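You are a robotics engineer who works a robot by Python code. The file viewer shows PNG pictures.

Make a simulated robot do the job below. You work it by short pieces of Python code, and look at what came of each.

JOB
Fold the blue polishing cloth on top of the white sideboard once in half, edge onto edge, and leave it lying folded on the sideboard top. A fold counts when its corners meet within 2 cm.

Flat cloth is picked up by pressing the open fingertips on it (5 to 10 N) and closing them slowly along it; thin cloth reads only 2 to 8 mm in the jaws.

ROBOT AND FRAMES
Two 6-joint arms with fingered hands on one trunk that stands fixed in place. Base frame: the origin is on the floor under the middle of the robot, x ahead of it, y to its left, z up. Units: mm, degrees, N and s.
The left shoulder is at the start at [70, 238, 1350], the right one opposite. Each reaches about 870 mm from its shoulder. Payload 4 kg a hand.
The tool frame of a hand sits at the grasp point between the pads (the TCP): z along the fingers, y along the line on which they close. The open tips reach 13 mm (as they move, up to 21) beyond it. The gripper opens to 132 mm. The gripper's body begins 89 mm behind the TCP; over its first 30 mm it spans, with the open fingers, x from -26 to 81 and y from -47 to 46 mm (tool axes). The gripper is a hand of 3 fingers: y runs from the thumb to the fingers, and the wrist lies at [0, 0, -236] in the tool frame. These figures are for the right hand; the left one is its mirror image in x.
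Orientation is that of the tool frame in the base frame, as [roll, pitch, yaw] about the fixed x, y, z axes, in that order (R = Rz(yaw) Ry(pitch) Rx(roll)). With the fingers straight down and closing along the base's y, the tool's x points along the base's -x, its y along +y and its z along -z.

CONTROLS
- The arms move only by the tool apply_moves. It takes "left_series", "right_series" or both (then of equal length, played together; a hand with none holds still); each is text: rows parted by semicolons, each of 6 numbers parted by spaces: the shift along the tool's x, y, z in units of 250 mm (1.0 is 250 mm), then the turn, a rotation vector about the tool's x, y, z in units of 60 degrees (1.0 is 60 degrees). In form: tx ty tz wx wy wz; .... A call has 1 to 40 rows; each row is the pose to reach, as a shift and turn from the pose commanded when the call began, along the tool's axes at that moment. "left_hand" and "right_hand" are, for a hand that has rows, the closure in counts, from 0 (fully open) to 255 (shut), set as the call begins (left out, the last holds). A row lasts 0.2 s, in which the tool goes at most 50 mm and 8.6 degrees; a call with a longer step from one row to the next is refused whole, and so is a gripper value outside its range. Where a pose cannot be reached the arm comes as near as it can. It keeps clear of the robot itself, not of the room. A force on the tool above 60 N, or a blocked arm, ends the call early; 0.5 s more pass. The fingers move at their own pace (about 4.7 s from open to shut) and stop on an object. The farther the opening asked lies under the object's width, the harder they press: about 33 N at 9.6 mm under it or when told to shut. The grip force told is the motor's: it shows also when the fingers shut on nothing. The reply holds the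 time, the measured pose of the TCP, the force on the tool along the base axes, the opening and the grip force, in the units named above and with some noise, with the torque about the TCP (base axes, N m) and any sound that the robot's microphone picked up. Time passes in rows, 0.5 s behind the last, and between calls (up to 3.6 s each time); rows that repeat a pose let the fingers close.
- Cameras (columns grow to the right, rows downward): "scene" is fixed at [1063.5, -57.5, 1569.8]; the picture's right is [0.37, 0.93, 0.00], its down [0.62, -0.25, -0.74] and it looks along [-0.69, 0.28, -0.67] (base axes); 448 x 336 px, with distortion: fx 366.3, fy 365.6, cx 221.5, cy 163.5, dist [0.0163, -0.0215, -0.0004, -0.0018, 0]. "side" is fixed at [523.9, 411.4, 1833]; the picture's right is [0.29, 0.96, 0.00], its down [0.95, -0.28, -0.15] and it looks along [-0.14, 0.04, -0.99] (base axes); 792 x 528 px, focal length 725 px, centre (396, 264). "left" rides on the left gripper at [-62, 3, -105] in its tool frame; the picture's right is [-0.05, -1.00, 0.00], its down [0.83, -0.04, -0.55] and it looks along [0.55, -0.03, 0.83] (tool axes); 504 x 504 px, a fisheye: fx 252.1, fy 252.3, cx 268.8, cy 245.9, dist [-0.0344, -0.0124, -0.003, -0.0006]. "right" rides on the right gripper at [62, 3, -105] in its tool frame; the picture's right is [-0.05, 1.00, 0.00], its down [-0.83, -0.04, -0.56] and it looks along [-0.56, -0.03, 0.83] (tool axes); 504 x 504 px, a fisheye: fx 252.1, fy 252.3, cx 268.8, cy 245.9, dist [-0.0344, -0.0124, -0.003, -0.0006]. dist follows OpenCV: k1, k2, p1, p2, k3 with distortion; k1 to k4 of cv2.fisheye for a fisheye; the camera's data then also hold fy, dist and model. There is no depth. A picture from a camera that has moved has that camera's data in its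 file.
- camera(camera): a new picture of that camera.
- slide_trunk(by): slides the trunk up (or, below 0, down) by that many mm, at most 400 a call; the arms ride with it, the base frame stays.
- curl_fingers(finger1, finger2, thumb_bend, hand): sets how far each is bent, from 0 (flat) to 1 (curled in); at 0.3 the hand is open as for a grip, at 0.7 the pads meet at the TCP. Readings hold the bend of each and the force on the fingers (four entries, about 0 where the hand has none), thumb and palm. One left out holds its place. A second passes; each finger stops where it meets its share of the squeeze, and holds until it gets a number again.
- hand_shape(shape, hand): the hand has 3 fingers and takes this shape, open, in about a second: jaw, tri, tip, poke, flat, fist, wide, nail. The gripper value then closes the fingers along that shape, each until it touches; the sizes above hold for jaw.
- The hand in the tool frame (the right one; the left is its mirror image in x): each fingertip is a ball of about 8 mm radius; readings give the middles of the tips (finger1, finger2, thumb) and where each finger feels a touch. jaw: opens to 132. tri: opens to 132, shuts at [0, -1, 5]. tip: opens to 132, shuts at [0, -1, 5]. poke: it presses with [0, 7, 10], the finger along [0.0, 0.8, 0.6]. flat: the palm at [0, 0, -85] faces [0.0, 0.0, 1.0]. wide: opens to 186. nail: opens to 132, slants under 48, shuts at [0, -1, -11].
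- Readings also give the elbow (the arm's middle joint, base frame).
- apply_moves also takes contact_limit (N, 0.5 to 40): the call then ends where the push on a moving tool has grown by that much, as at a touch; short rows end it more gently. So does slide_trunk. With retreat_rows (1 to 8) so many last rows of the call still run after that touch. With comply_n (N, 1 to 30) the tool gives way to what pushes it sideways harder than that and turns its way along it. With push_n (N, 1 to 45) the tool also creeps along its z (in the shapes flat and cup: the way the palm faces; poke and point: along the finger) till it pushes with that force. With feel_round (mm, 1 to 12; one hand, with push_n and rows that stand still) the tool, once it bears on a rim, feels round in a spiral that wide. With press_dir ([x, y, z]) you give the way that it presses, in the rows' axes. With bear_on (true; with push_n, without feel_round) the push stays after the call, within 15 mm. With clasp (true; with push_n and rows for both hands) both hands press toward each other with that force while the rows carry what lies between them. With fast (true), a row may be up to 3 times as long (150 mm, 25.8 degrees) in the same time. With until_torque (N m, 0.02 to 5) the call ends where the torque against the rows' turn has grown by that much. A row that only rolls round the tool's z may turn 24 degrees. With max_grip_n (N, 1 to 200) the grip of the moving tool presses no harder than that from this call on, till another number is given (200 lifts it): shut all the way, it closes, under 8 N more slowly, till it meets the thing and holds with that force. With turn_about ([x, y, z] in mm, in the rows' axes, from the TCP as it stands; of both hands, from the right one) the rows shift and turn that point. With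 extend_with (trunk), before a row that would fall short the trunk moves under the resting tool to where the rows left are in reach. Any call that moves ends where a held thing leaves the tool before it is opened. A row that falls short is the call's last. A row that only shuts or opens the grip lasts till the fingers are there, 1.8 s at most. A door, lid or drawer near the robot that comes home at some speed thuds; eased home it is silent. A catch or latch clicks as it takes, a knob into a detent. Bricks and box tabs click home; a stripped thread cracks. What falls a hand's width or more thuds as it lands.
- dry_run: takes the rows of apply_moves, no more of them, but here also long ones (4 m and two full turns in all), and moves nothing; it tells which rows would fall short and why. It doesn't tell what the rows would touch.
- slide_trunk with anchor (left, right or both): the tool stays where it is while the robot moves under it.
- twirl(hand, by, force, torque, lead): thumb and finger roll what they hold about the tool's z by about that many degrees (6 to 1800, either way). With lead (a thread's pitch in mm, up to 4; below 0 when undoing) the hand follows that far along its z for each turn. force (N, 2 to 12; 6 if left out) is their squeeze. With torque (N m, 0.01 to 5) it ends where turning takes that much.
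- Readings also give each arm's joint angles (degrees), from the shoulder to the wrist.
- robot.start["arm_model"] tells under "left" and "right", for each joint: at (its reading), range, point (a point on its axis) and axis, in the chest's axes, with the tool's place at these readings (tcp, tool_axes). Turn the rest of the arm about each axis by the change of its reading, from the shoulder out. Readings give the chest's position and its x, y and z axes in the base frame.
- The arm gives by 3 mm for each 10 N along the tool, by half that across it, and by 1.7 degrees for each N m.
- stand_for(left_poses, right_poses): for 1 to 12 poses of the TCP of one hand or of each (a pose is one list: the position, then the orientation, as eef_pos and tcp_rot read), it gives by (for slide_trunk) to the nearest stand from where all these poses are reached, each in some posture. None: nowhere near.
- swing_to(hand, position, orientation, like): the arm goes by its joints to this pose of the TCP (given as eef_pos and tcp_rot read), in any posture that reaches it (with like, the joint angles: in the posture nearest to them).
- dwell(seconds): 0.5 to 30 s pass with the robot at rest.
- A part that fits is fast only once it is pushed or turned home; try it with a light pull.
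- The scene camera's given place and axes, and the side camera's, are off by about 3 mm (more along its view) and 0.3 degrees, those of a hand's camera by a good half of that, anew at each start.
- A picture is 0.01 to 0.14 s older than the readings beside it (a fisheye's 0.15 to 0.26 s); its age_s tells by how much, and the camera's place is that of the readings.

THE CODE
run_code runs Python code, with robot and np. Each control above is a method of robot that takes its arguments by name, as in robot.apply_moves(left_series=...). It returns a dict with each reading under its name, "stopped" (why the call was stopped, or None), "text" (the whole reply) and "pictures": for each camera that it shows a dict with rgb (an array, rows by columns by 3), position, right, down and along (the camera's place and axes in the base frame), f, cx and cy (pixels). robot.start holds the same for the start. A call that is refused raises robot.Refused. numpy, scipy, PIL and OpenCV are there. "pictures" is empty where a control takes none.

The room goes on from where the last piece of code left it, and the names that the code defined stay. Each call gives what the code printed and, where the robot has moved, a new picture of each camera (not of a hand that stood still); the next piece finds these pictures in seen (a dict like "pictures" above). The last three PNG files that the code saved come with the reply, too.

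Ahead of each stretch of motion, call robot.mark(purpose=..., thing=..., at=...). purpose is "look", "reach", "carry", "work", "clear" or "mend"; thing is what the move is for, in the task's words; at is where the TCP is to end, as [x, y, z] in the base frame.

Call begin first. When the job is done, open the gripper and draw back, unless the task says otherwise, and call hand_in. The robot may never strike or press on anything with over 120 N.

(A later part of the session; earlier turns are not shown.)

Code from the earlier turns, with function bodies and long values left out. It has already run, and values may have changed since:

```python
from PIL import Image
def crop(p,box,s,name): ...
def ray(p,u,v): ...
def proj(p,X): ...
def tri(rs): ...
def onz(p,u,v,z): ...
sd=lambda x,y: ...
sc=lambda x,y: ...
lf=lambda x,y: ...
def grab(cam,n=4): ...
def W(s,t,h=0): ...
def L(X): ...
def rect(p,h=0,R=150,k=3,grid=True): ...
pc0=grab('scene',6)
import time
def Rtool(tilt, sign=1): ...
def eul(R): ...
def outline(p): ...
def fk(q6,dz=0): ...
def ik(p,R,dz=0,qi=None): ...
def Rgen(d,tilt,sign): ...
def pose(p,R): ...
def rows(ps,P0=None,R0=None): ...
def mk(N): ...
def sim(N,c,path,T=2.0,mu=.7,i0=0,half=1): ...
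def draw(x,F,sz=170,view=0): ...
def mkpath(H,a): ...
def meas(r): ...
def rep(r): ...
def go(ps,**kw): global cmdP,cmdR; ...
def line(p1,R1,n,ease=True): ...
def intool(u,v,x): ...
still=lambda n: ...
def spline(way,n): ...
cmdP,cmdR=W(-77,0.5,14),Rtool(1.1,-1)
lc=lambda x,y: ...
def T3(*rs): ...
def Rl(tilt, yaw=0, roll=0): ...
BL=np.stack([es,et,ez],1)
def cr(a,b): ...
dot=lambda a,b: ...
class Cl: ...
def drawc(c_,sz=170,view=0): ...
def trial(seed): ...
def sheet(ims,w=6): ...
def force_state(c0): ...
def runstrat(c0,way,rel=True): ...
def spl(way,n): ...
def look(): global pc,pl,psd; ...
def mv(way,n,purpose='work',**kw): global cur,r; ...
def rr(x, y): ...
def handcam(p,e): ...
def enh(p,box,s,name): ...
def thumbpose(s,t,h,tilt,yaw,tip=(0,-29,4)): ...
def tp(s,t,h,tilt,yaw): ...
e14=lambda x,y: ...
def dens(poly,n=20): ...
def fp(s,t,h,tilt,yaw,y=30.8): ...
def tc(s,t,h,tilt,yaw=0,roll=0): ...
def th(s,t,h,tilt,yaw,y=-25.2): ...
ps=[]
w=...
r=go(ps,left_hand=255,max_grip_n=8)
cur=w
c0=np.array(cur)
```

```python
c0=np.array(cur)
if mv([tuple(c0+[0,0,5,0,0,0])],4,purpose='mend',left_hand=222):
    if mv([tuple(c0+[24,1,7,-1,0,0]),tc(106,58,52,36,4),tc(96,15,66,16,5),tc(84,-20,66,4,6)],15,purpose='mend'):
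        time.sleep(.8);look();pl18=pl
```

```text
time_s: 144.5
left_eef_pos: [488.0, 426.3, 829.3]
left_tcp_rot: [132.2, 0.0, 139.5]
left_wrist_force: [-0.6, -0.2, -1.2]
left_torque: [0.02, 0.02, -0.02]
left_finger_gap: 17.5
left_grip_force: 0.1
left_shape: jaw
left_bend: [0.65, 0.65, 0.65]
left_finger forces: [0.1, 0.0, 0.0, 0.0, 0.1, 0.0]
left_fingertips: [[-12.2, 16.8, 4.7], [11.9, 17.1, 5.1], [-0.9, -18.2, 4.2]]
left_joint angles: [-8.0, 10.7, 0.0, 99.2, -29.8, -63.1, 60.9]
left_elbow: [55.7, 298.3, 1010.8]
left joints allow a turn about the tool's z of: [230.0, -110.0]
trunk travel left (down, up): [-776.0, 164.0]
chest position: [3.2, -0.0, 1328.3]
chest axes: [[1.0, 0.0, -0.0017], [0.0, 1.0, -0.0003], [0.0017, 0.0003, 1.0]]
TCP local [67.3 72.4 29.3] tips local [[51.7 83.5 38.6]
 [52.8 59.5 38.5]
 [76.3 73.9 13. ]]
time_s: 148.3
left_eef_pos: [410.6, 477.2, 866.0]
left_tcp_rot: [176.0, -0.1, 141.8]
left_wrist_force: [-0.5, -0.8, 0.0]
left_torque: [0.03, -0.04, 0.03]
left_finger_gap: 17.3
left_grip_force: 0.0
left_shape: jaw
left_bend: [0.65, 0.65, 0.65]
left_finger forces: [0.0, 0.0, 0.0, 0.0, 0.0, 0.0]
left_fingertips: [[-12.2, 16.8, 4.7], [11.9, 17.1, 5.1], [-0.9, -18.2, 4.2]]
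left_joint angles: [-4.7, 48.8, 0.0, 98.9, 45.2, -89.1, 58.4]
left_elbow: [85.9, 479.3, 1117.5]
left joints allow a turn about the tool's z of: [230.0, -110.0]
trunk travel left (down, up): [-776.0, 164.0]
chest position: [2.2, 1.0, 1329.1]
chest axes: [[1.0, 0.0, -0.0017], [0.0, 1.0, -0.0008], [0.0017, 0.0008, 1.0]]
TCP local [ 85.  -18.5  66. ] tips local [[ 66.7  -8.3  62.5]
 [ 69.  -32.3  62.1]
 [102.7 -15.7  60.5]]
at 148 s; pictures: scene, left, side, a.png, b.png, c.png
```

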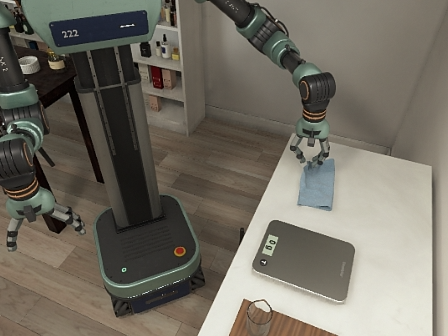

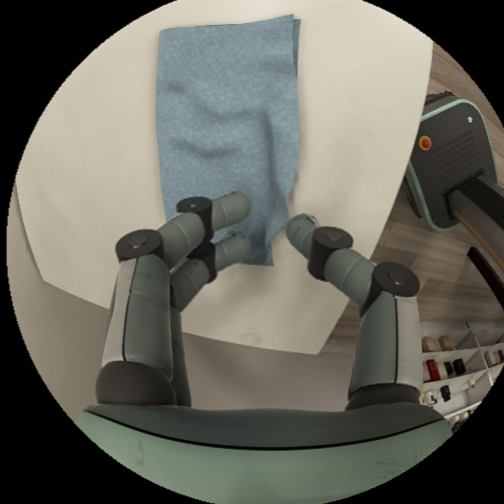

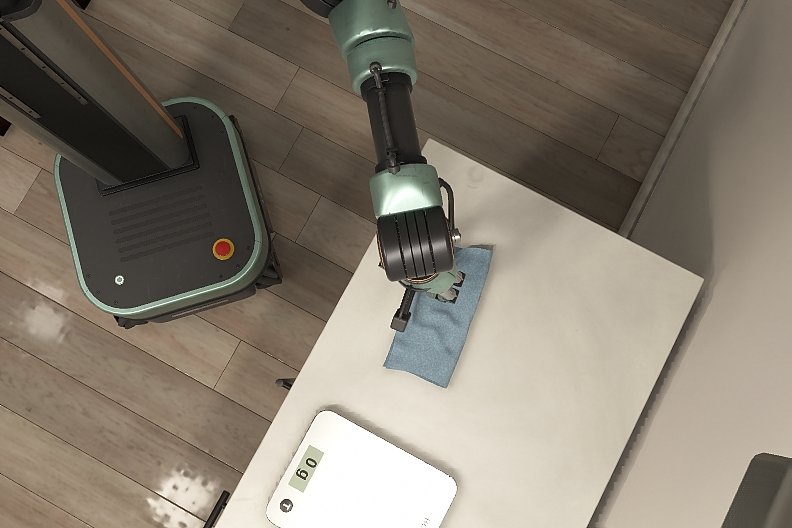

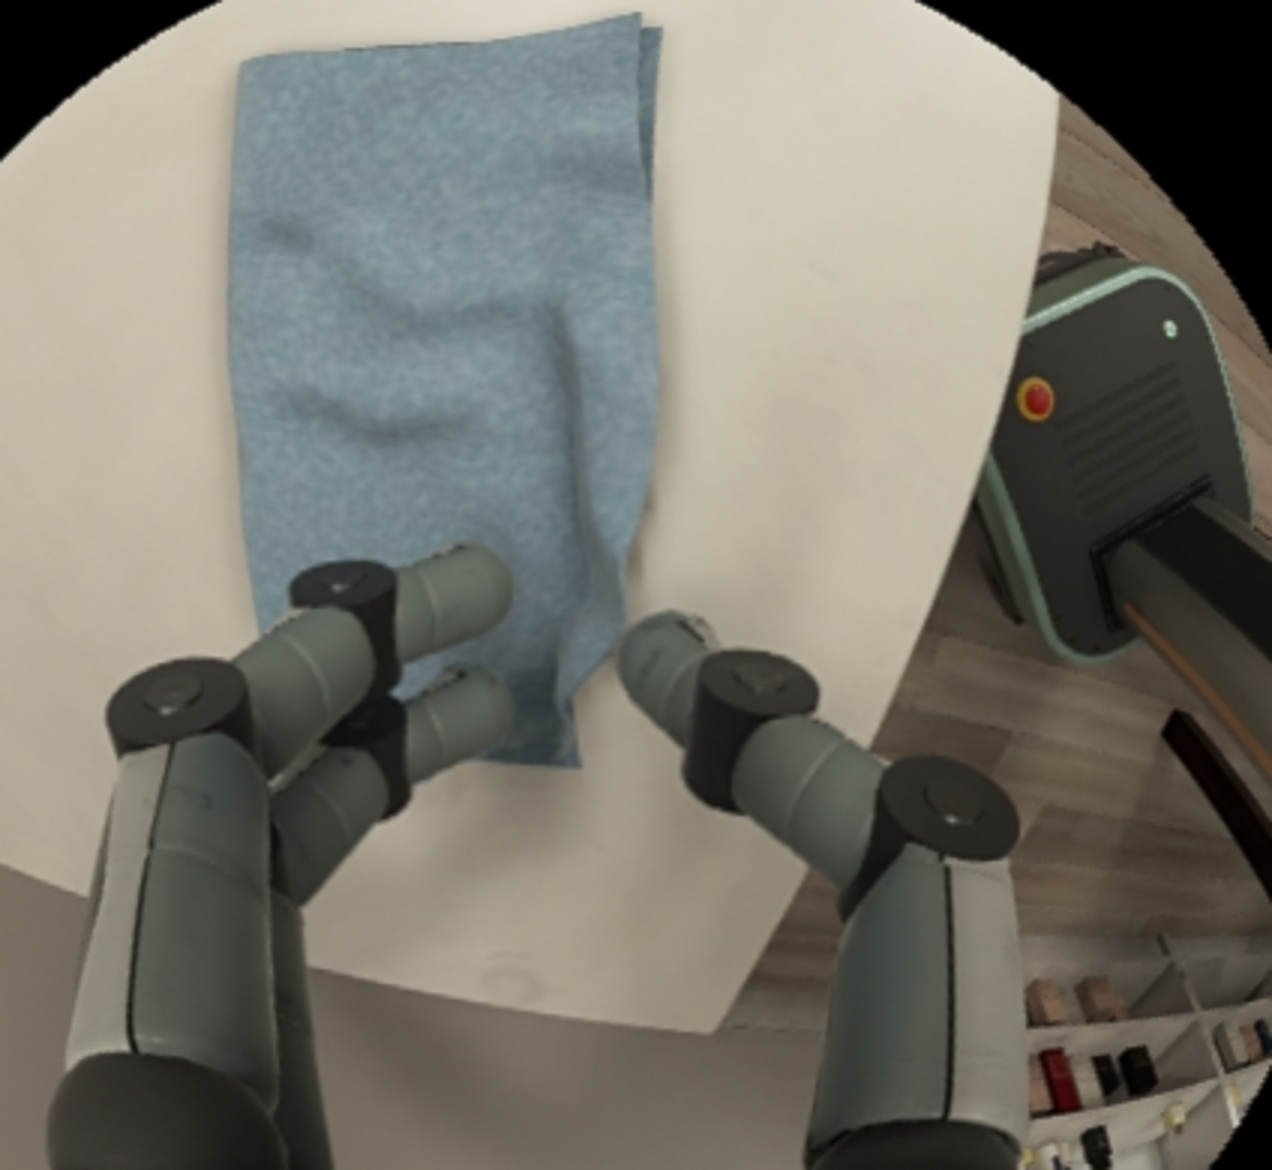

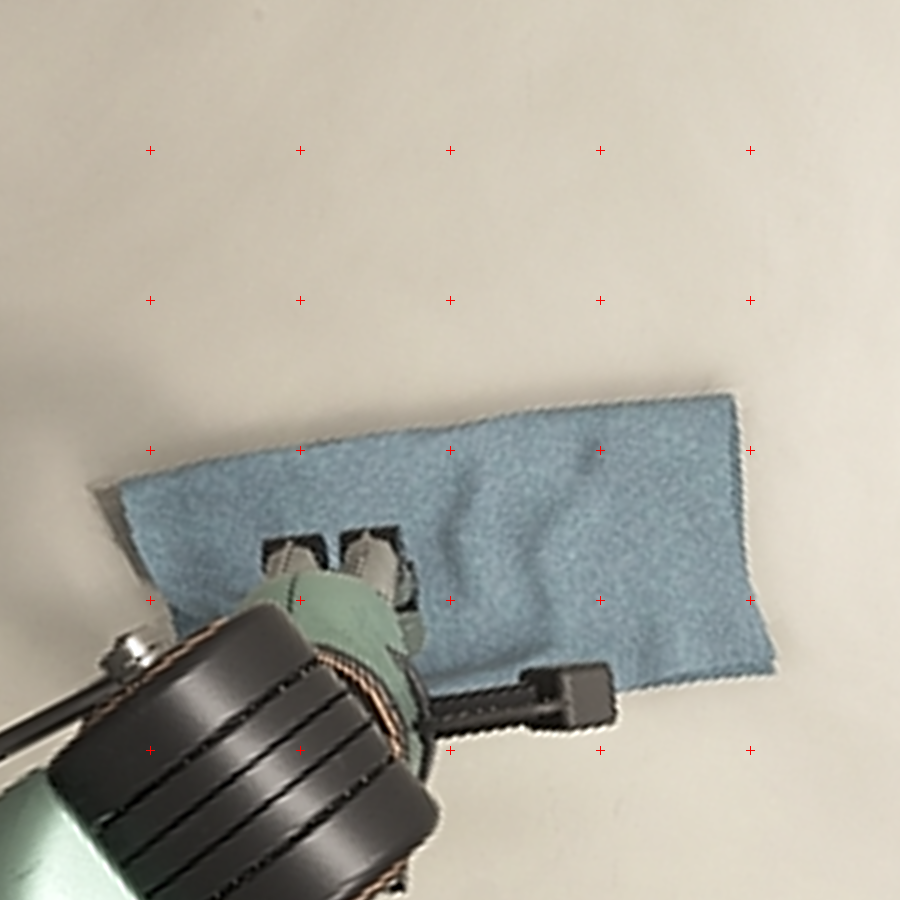

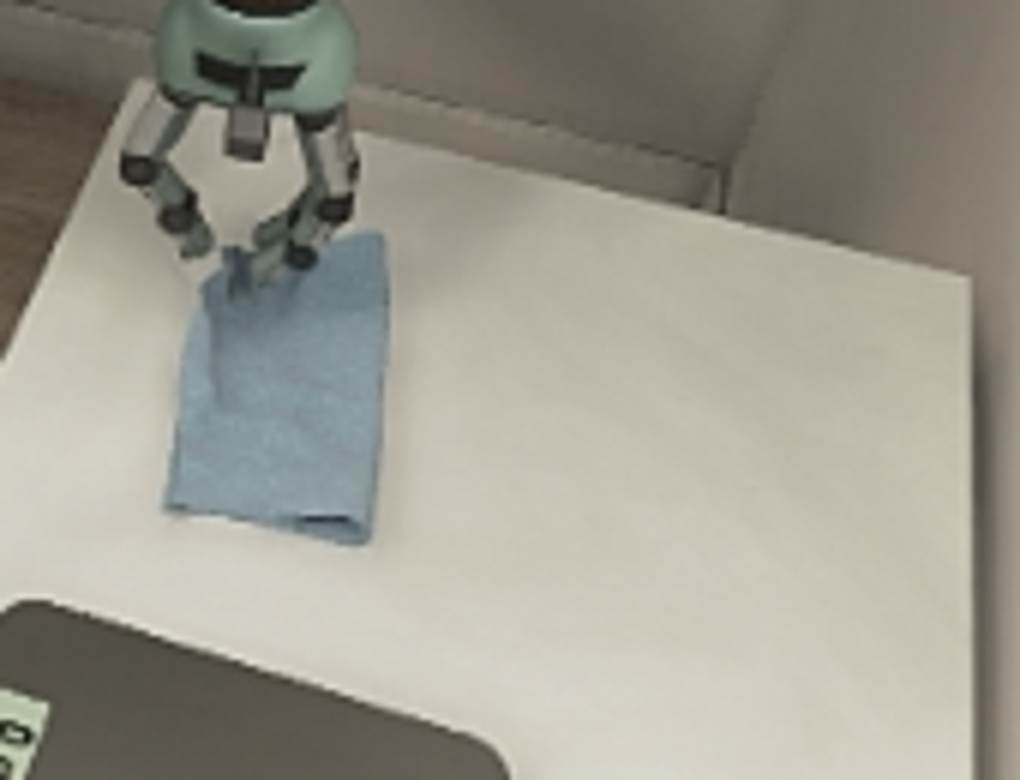

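```python
pl18=grab('left',8);pc18=grab('scene',12)
enh(pl18,(225,180,305,280),11,'a.png');enh(pc18,(296,152,340,185),22,'b.png')
print('D',L(onz(pl18,*lc(663,27),800.5)),'C',[L(onz(pl18,*lc(641,12),800+h)) for h in (3,6,10)])
print('A',L(onz(pl18,*lc(581,768),800.5)),'B',[L(onz(pl18,*lc(563,755),800+h)) for h in (5,10,15,20,25)])
```

```text
D [ 78.9 108.    0.5] C [array([ 73.7, 110.6,   3. ]), array([ 73.8, 109.4,   6. ]), array([ 74. , 107.8,  10. ])]
A [ 93.4 -89.9   0.5] B [array([ 87.4, -82.9,   5. ]), array([ 87.2, -79.1,  10. ]), array([ 87. , -75.3,  15. ]), array([ 86.8, -71.5,  20. ]), array([ 86.6, -67.7,  25. ])]
at 148 s; pictures: a.png, b.png
```

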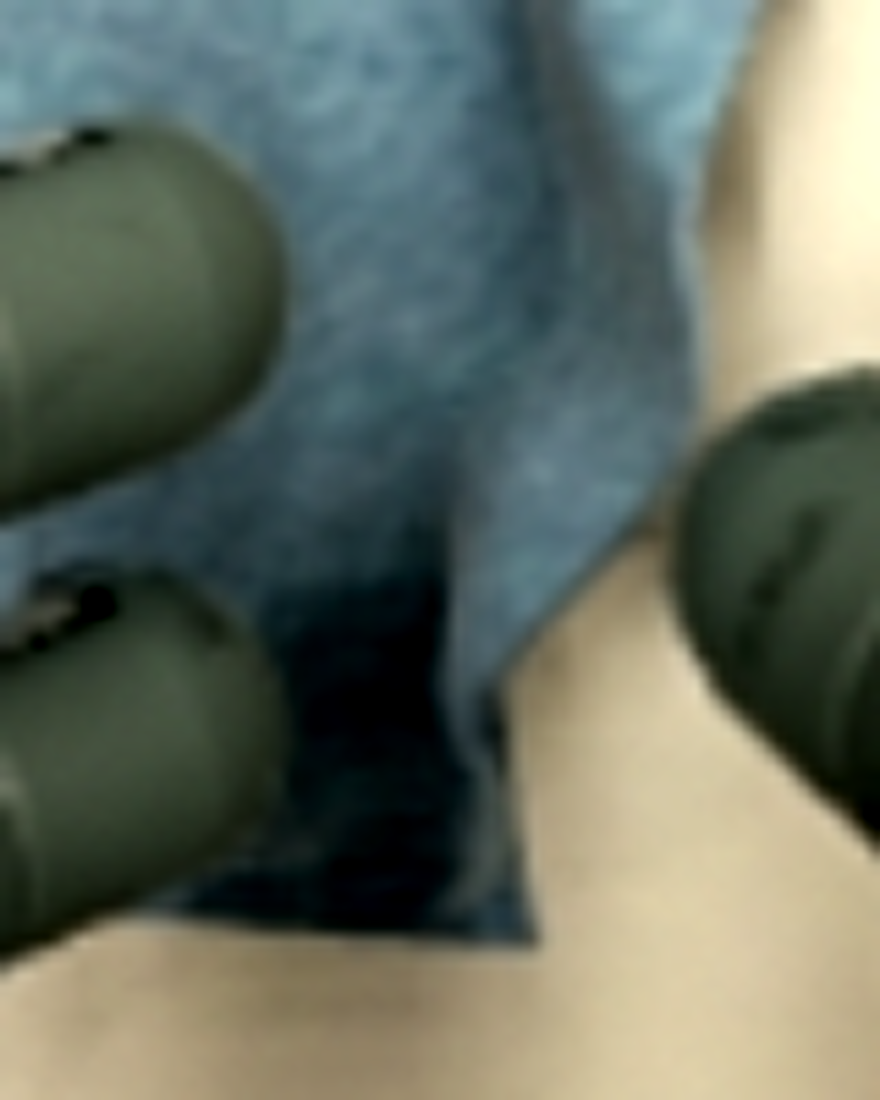

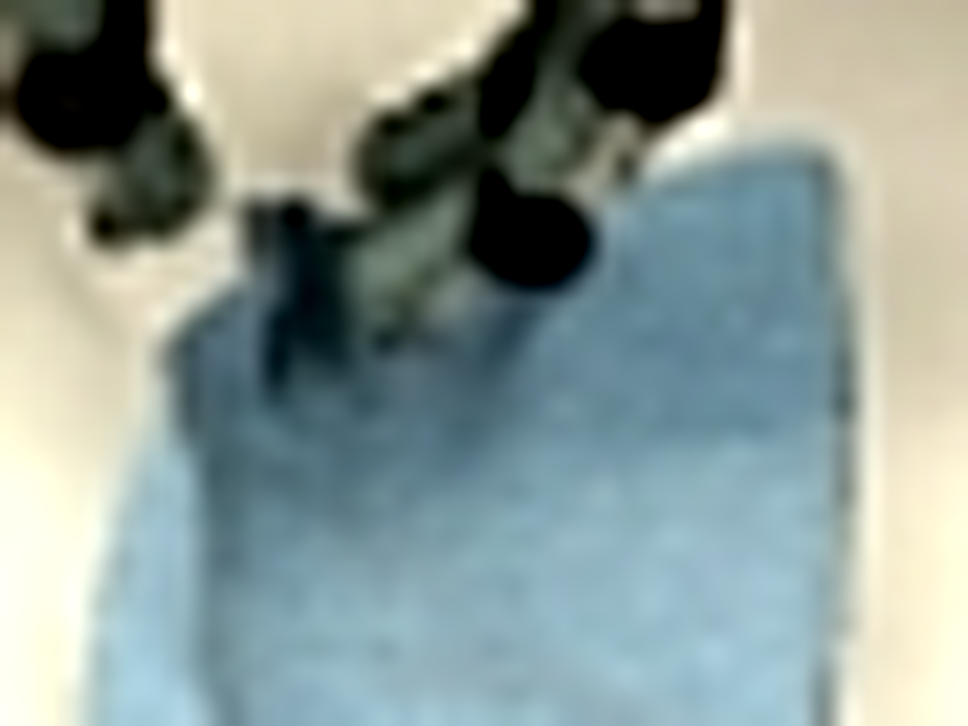

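```python
v4=handcam([488.1,425.7,824.8],[132.1,-0.1,139.5])
h18=lambda x,y:ray(pl18,225+x/11-.5,180+y/11-.5)
h4=lambda x,y:ray(v4,210+x/10-.5,290+y/10-.5)
s7=lambda x,y:ray(psd,378+x/7-.5,228+y/7-.5)
c18=lambda x,y:ray(pc18,296+x/22-.5,152+y/22-.5)
print('A',T3(h18(538,945),h4(795,885)),T3(h18(538,945),h4(795,885),s7(408,88),c18(243,200)))
for b in ((650,850),(620,790),(700,850)):
  for a in ((460,910),(495,880)):
    X,e=tri([h18(*a),h4(*b)]);print(b,a,L(X),e,(proj(psd,X)+.5-[378,228])*7,(proj(pc18,X)+.5-[296,152])*22)
print('bulge',T3(h18(700,420),s7(298,310),c18(170,355)))
print('notch',T3(h18(490,690),s7(392,235)),T3(h18(490,690),h4(620,790)))
```

```text
A (array([ 93.6, -89.4,   1. ]), [0.1, 0.1]) (array([ 92.7, -87.3,   1.7]), [1.4, 1.4, 2.4, 1.0])
(650, 850) (460, 910) [ 85.7 -76.4  14.5] [0.9, 0.9] [[408.7 130.9]] [[293.3 186.2]]
(650, 850) (495, 880) [ 87.3 -71.5  16.6] [1.3, 1.3] [[391.3 146.6]] [[277.1 193.6]]
(620, 790) (460, 910) [ 82.9 -74.2  14.7] [4.1, 4.1] [[416.3 146.2]] [[310.  199.6]]
(620, 790) (495, 880) [ 84.5 -69.3  16.8] [4.4, 4.4] [[398.7 161.8]] [[293.4 206.6]]
(700, 850) (460, 910) [ 86.7 -81.3   8.6] [0.1, 0.1] [[414.  112.5]] [[287.4 194.1]]
(700, 850) (495, 880) [ 88.3 -76.2  10.9] [0.5, 0.5] [[396. 129.]] [[270.8 201.5]]
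bulge (array([ 92.5, -33.2,  16.7]), [3.0, 3.9, 1.3])
notch (array([ 82.1, -54.9,  19.4]), [3.4, 3.4]) (array([ 85.1, -53.6,  21.2]), [0.4, 0.4])
at 148 s; pictures: none, as the robot has not moved
```

```python
off=np.array([1.0,0.5,7.2])
def fq(s,t,h,tilt,yaw): return thumbpose(*(np.array([s,t,h])+off),tilt,yaw,(0,17,4.9))
if mv([fq(69,-58,40,-4,6),fq(74,-63,25,-6,6),fq(81,-64,21.5,-6,6),fq(88,-65,17,-6,6),fq(91,-66,12,-6,6)],16,purpose='mend'):
    dn=[float(x) for x in cmdR.T@np.array([0,0,-1.])]
    z0=r['left_eef_pos'][2]
    r=robot.apply_moves(left_series=still(4),push_n=3,press_dir=dn);rep(r)
    time.sleep(.4);look()
```

```text
time_s: 151.8
left_eef_pos: [361.9, 493.0, 818.4]
left_tcp_rot: [-174.1, 0.1, 141.8]
left_wrist_force: [0.1, 0.3, -0.2]
left_torque: [-0.02, -0.01, 0.0]
left_finger_gap: 17.3
left_grip_force: 0.1
left_shape: jaw
left_bend: [0.65, 0.65, 0.65]
left_finger forces: [0.0, 0.1, 0.0, 0.1, 0.0, 0.1]
left_fingertips: [[-12.2, 16.8, 4.7], [11.9, 17.1, 5.1], [-0.9, -18.2, 4.2]]
left_joint angles: [-9.4, 51.1, 0.0, 89.7, 55.9, -83.9, 50.8]
left_elbow: [65.4, 487.4, 1128.4]
left joints allow a turn about the tool's z of: [220.0, -120.0]
trunk travel left (down, up): [-776.0, 164.0]
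chest position: [2.1, 1.2, 1329.1]
chest axes: [[1.0, 0.0, -0.0017], [0.0, 1.0, -0.001], [0.0017, 0.001, 1.0]]
TCP local [107.8 -64.4  18.4] tips local [[ 90.4 -54.   12. ]
 [ 92.7 -78.   11.5]
 [126.1 -61.5  16.1]]
time_s: 152.8
left_eef_pos: [361.7, 493.0, 816.9]
left_tcp_rot: [-174.2, 0.2, 141.8]
left_wrist_force: [0.0, 0.4, 2.5]
left_mean force: [-0.25, -0.07, 0.98]
left_torque: [0.05, -0.06, 0.0]
left_finger_gap: 17.3
left_grip_force: 0.1
left_shape: jaw
left_bend: [0.65, 0.65, 0.65]
left_finger forces: [0.0, 0.0, 0.1, 0.1, 0.1, 0.0]
left_fingertips: [[-12.1, 16.5, 4.4], [11.5, 16.1, 5.5], [-0.9, -18.2, 4.2]]
left_joint angles: [-9.3, 50.8, 0.0, 89.4, 55.6, -83.8, 50.5]
left_elbow: [66.5, 487.0, 1124.3]
left joints allow a turn about the tool's z of: [220.0, -120.0]
trunk travel left (down, up): [-776.0, 164.0]
chest position: [1.9, 0.9, 1329.2]
chest axes: [[1.0, 0.0, -0.0015], [0.0, 1.0, -0.0007], [0.0015, 0.0007, 1.0]]
TCP local [107.9 -64.5  16.9] tips local [[ 90.8 -54.2  10.9]
 [ 93.8 -77.6   9.8]
 [126.3 -61.6  14.6]]
at 153 s; pictures: scene, left, side, a.png, b.png, c.png
```

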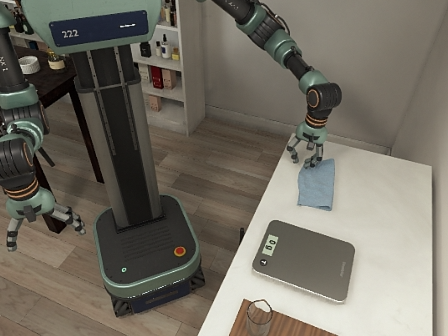

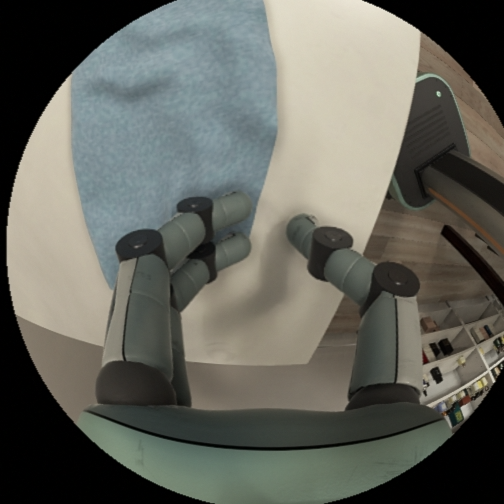

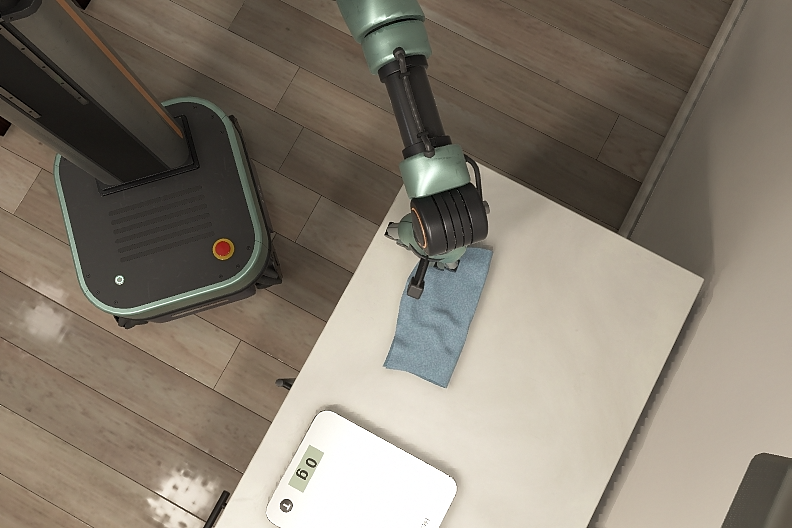

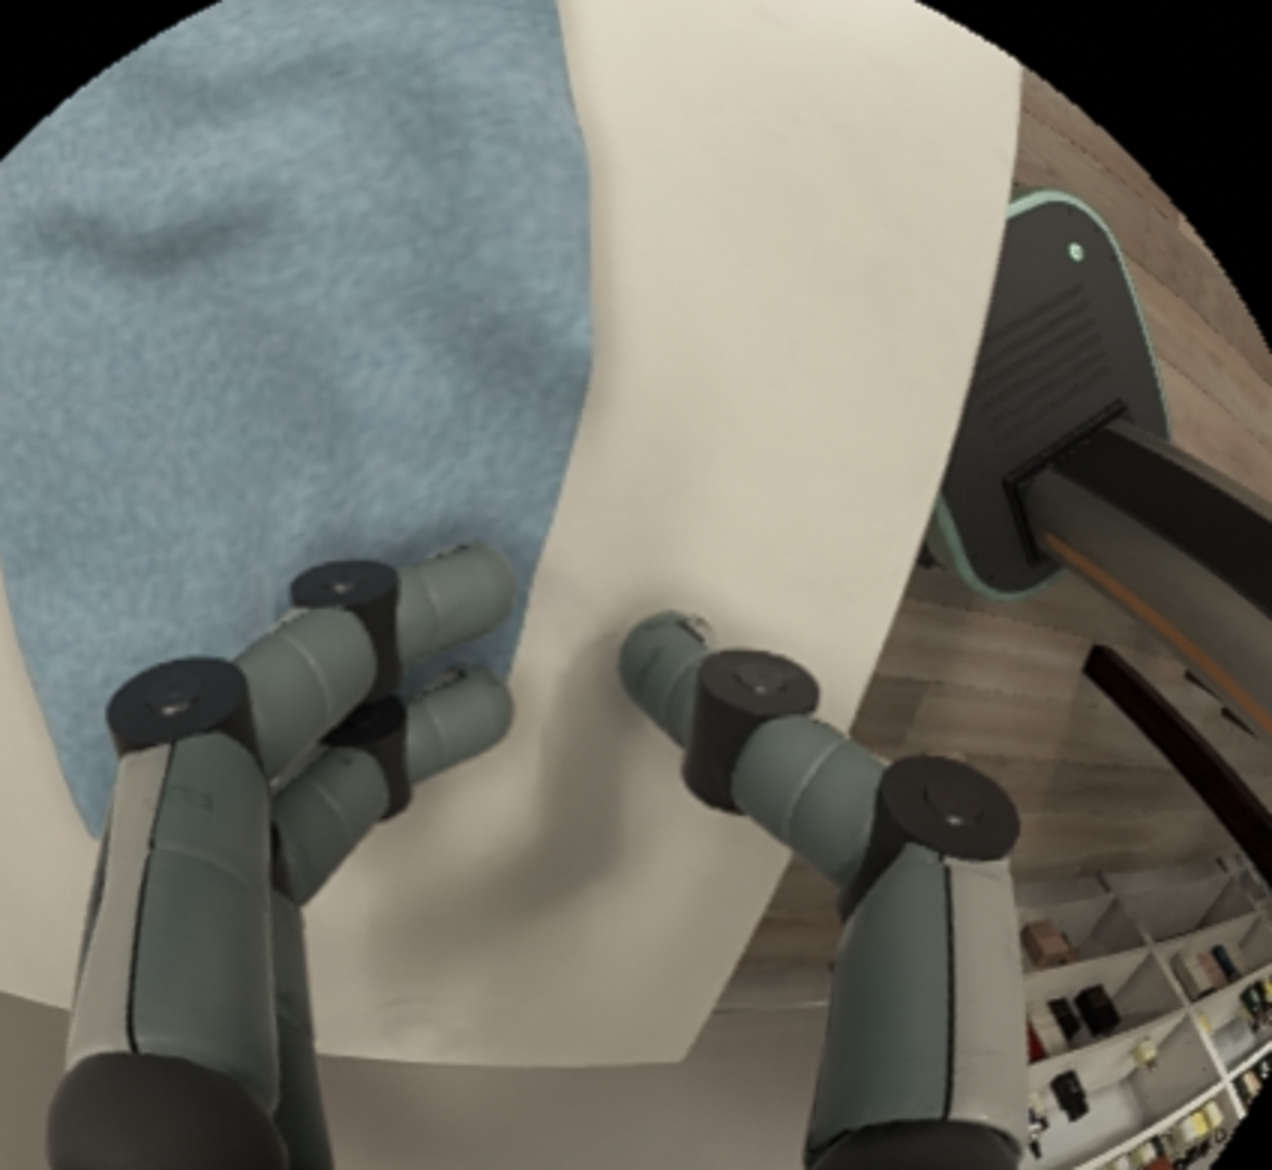

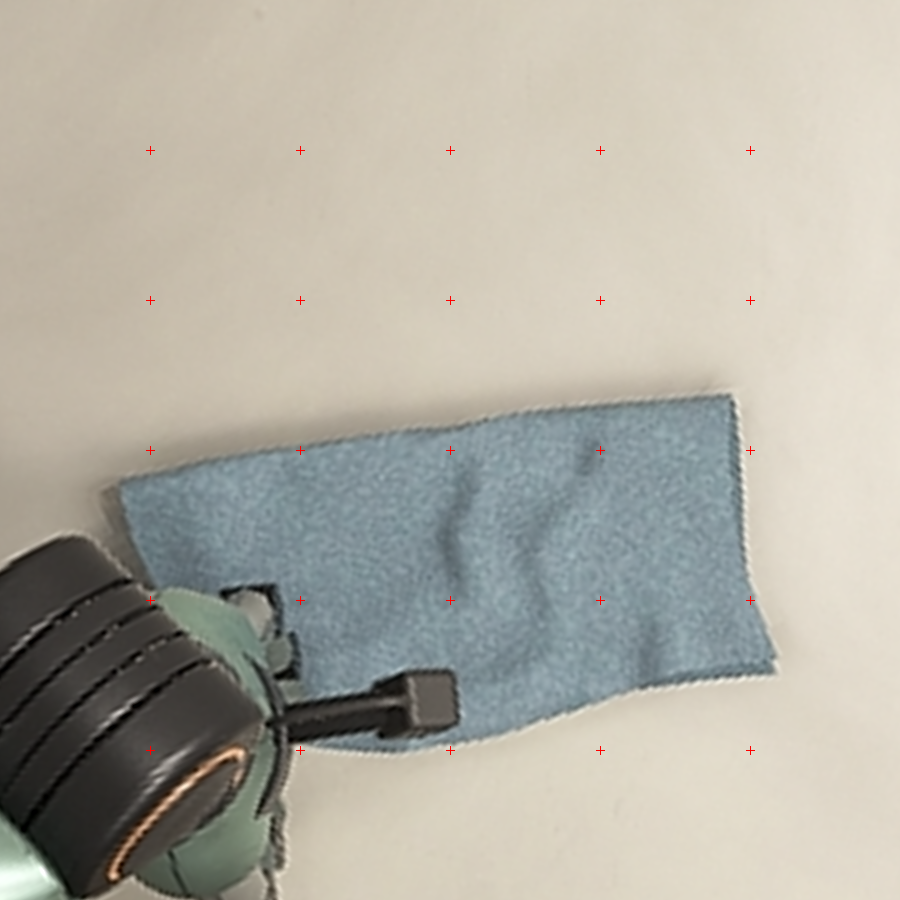

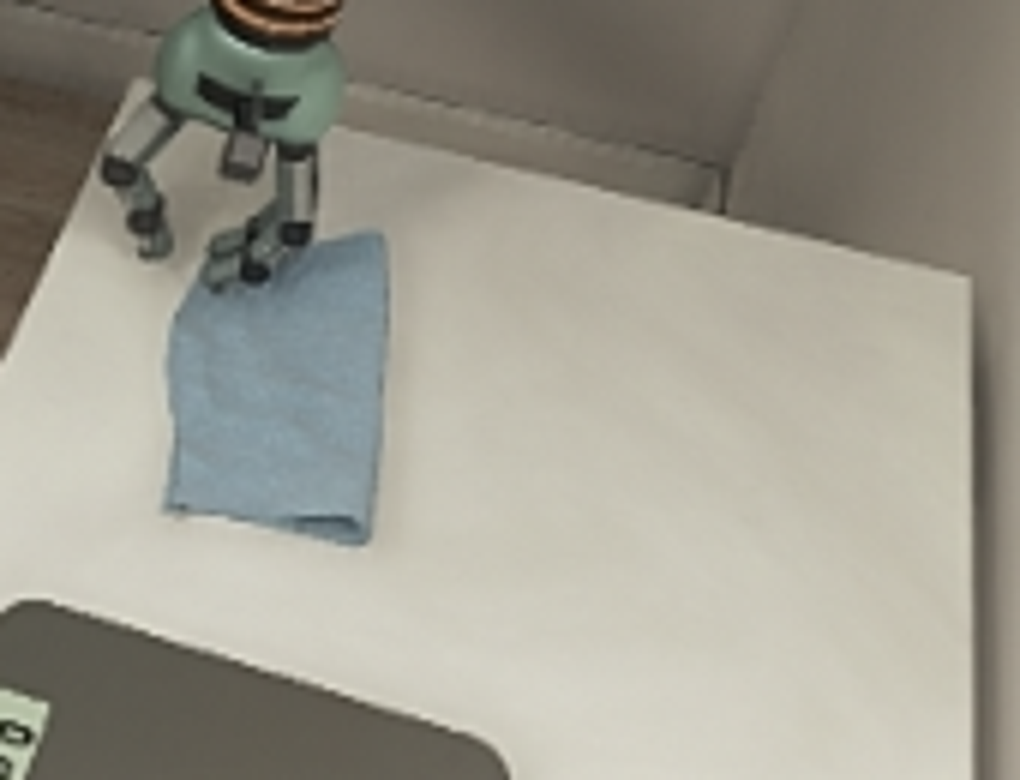

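```python
c0=np.array(cur)
if mv([tuple(c0+[1,1,30,1,0,0]),tc(140,-35,90,6,4),tc(185,20,130,12,0)],18,purpose='clear',left_hand=0):
    time.sleep(3);look()
    psF=grab('side',10);plF=grab('left',8);pcF=grab('scene',12)
    Image.fromarray(rect(psF,h=2)).save('b.png');crop(plF,(30,60,300,380),4,'a.png');enh(pcF,(292,152,345,215),16,'c.png')
```

```text
time_s: 157.5
left_eef_pos: [367.7, 378.7, 925.8]
left_tcp_rot: [167.9, -0.1, 135.6]
left_wrist_force: [0.0, 0.1, -0.1]
left_torque: [-0.05, 0.01, -0.02]
left_finger_gap: 131.5
left_grip_force: 0.1
left_shape: jaw
left_bend: [0.3, 0.3, 0.3]
left_finger forces: [0.0, 0.0, 0.0, 0.1, 0.0, 0.1]
left_fingertips: [[-11.5, 73.7, 4.6], [11.5, 74.0, 4.8], [0.4, -76.4, 4.0]]
left_joint angles: [-14.0, 45.7, 0.0, 128.6, 33.9, -99.7, 70.6]
left_elbow: [46.3, 465.0, 1109.3]
left joints allow a turn about the tool's z of: [240.0, -100.0]
trunk travel left (down, up): [-776.0, 164.0]
chest position: [2.0, 0.8, 1329.1]
chest axes: [[1.0, 0.0, -0.0016], [0.0, 1.0, -0.0007], [0.0016, 0.0007, 1.0]]
TCP local [185.4  19.7 125.8] tips local [[112.4  31.2 136.7]
 [112.1   8.2 136.6]
 [259.3  19.2 105.9]]
at 158 s; pictures: scene, left, side, b.png, a.png, c.png
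```

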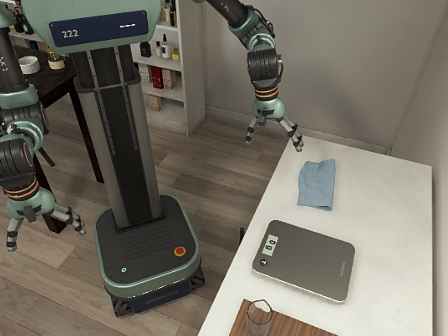

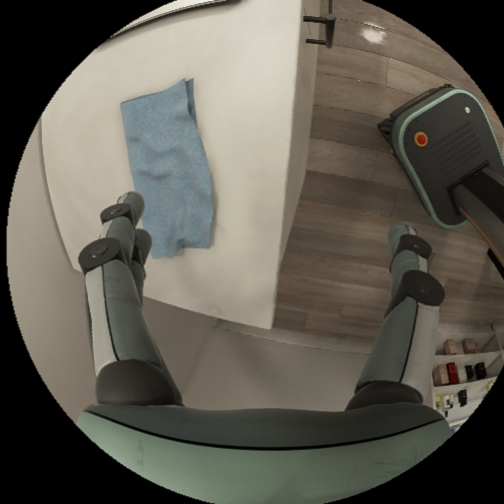

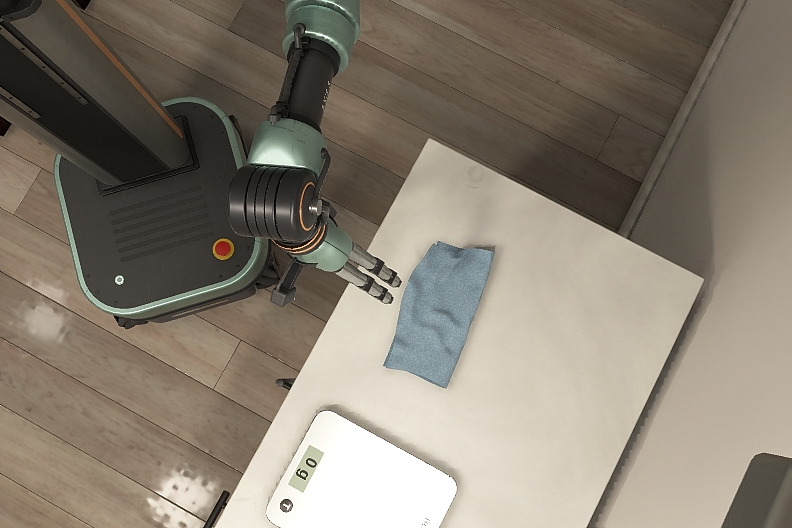

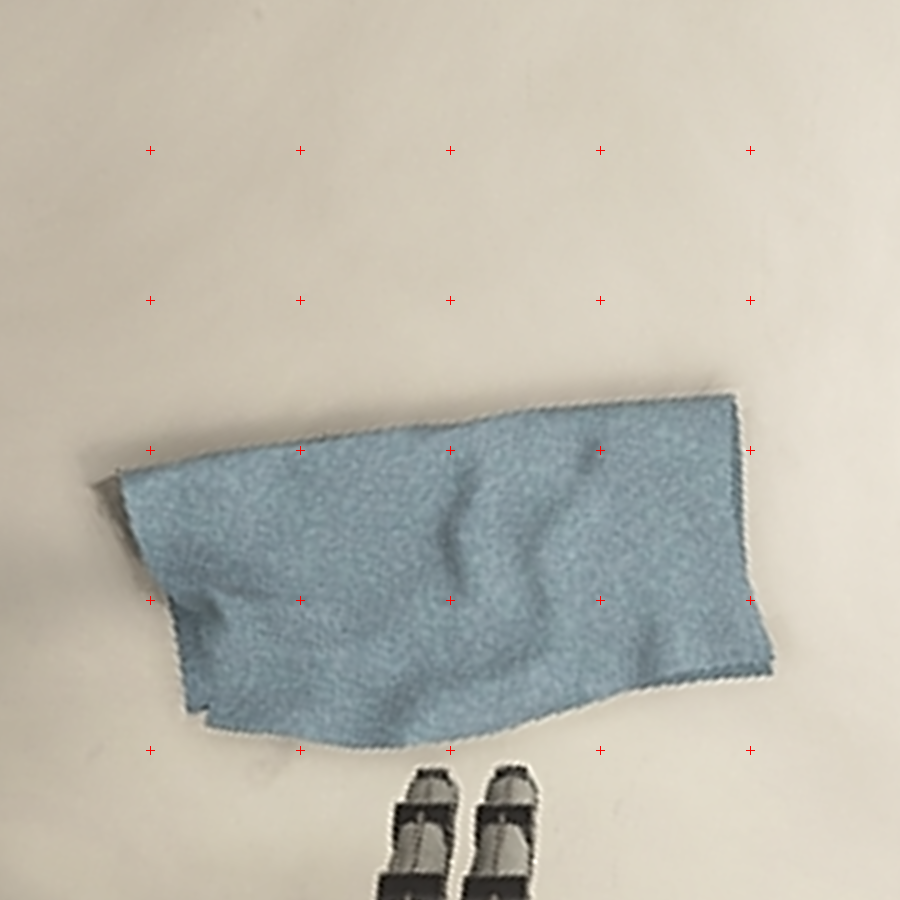

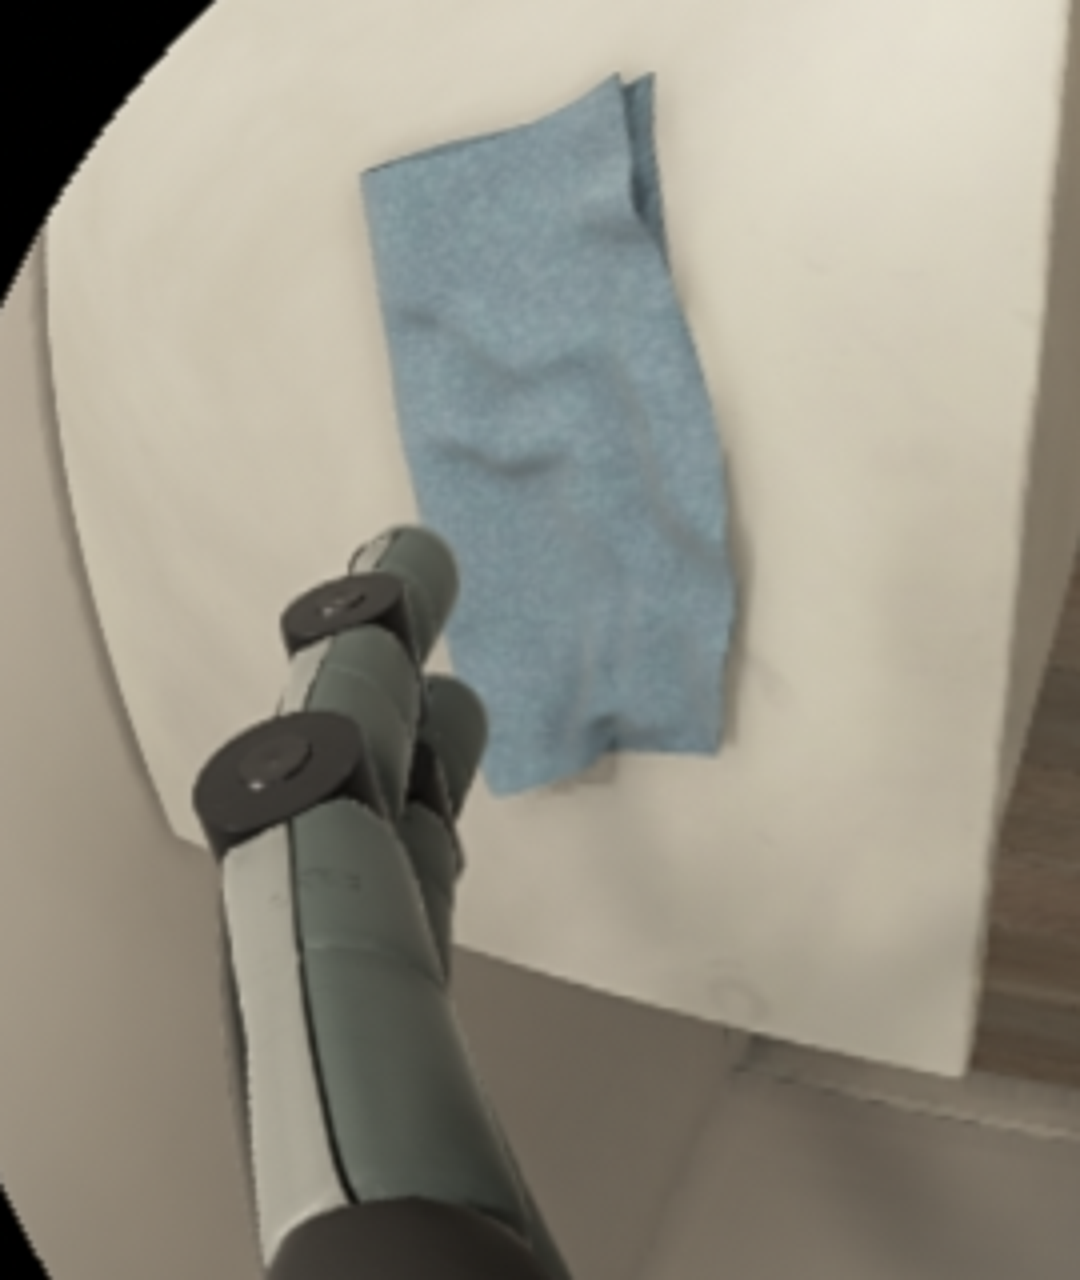

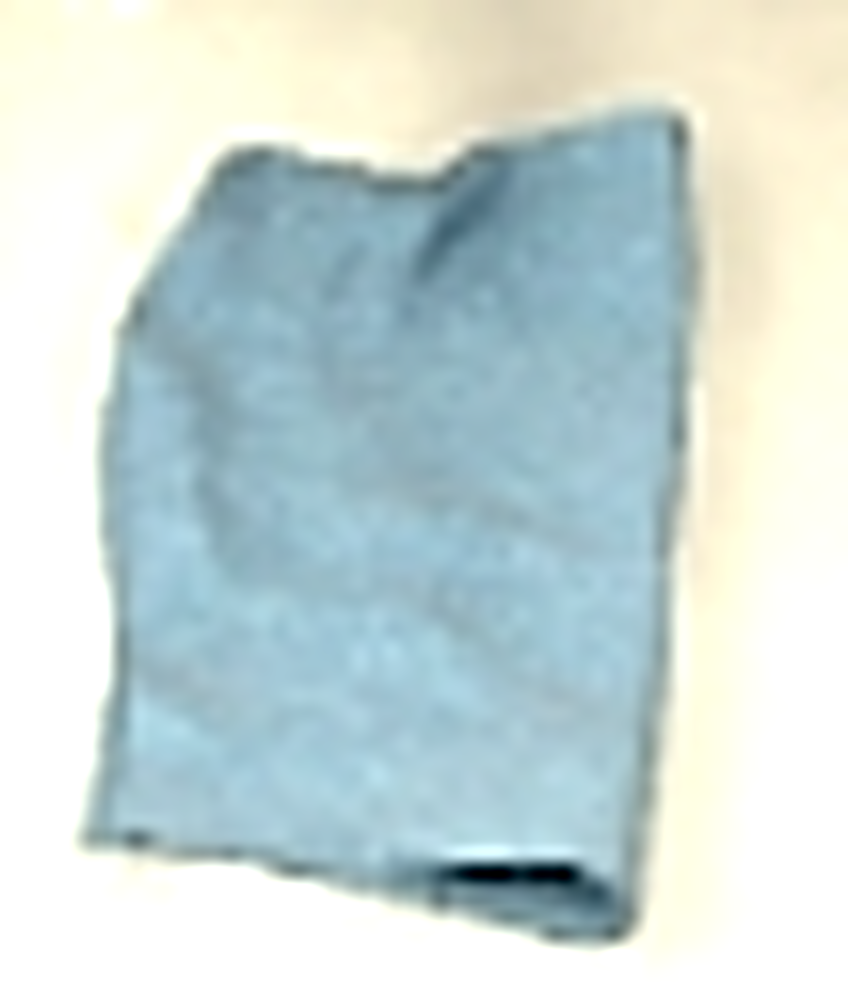

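```python
def r2(x,y):
    X=W(y/3-150,x/3-150,2);o=np.array(psF['position']);d=X-o;return o,d/np.linalg.norm(d)
hf=lambda x,y:ray(plF,30+x/4-.5,60+y/4-.5)
Af=T3(r2(188,713),hf(716,757))[0];Bf=T3(r2(206,726),hf(720,750))[0];Cf=T3(r2(775,657),hf(618,72))[0];Df=T3(r2(773,674),hf(655,72))[0]
print(Af,Bf,'A-B',np.linalg.norm(Af-Bf).round(1));print(Cf,Df,'C-D',np.linalg.norm(Cf-Df).round(1))
ps2=grab('side',6);Image.fromarray(np.hstack([rect(psF,h=2)[350:800,60:820],rect(ps2,h=2)[350:800,60:820]])).save('a.png')
Image.fromarray(np.hstack([pc0['rgb'],grab('scene',3)['rgb']])).save('b.png')
```

```text
[ 88.6 -88.3   2.1] [ 92.8 -81.3   7.5] A-B 9.7
[ 69.  108.5   2.9] [ 74.9 108.   -5.8] C-D 10.4
at 158 s; pictures: a.png, b.png
```

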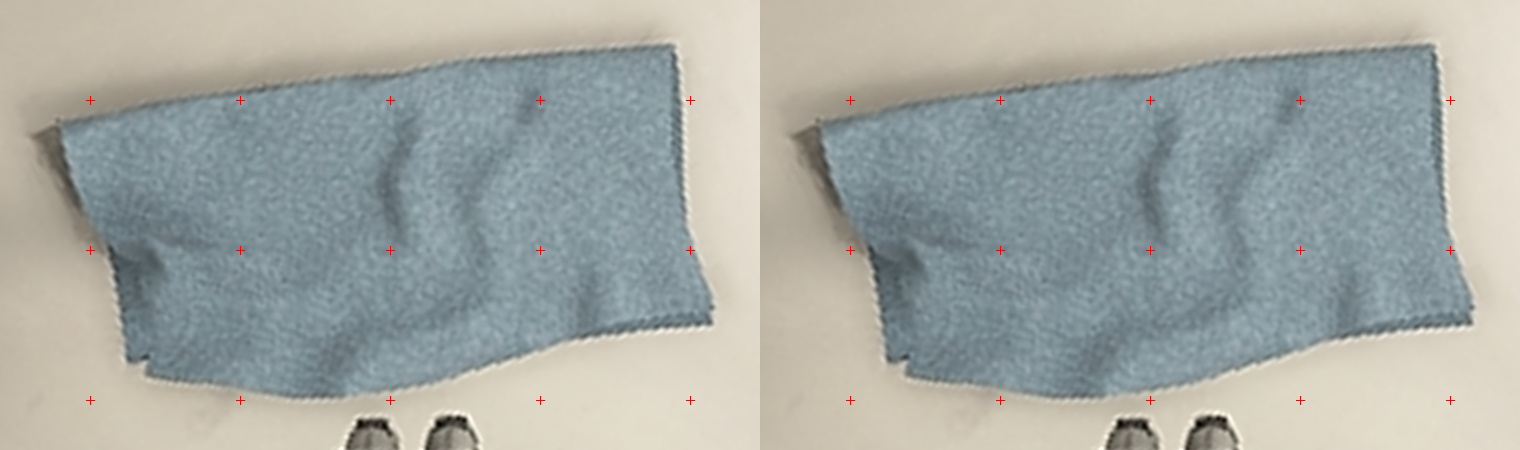

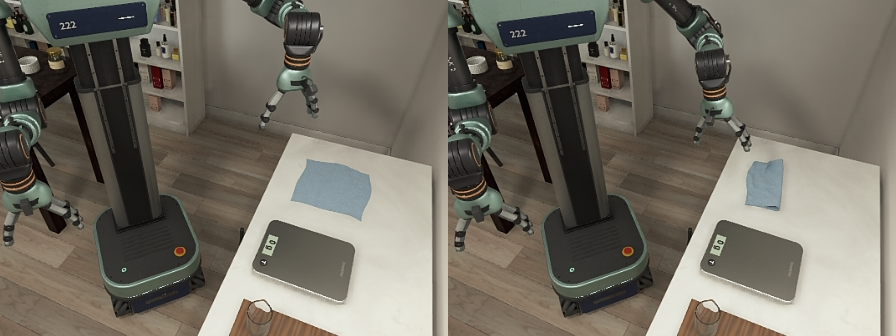

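Request:
hand_in()

```text
Handed in.
```

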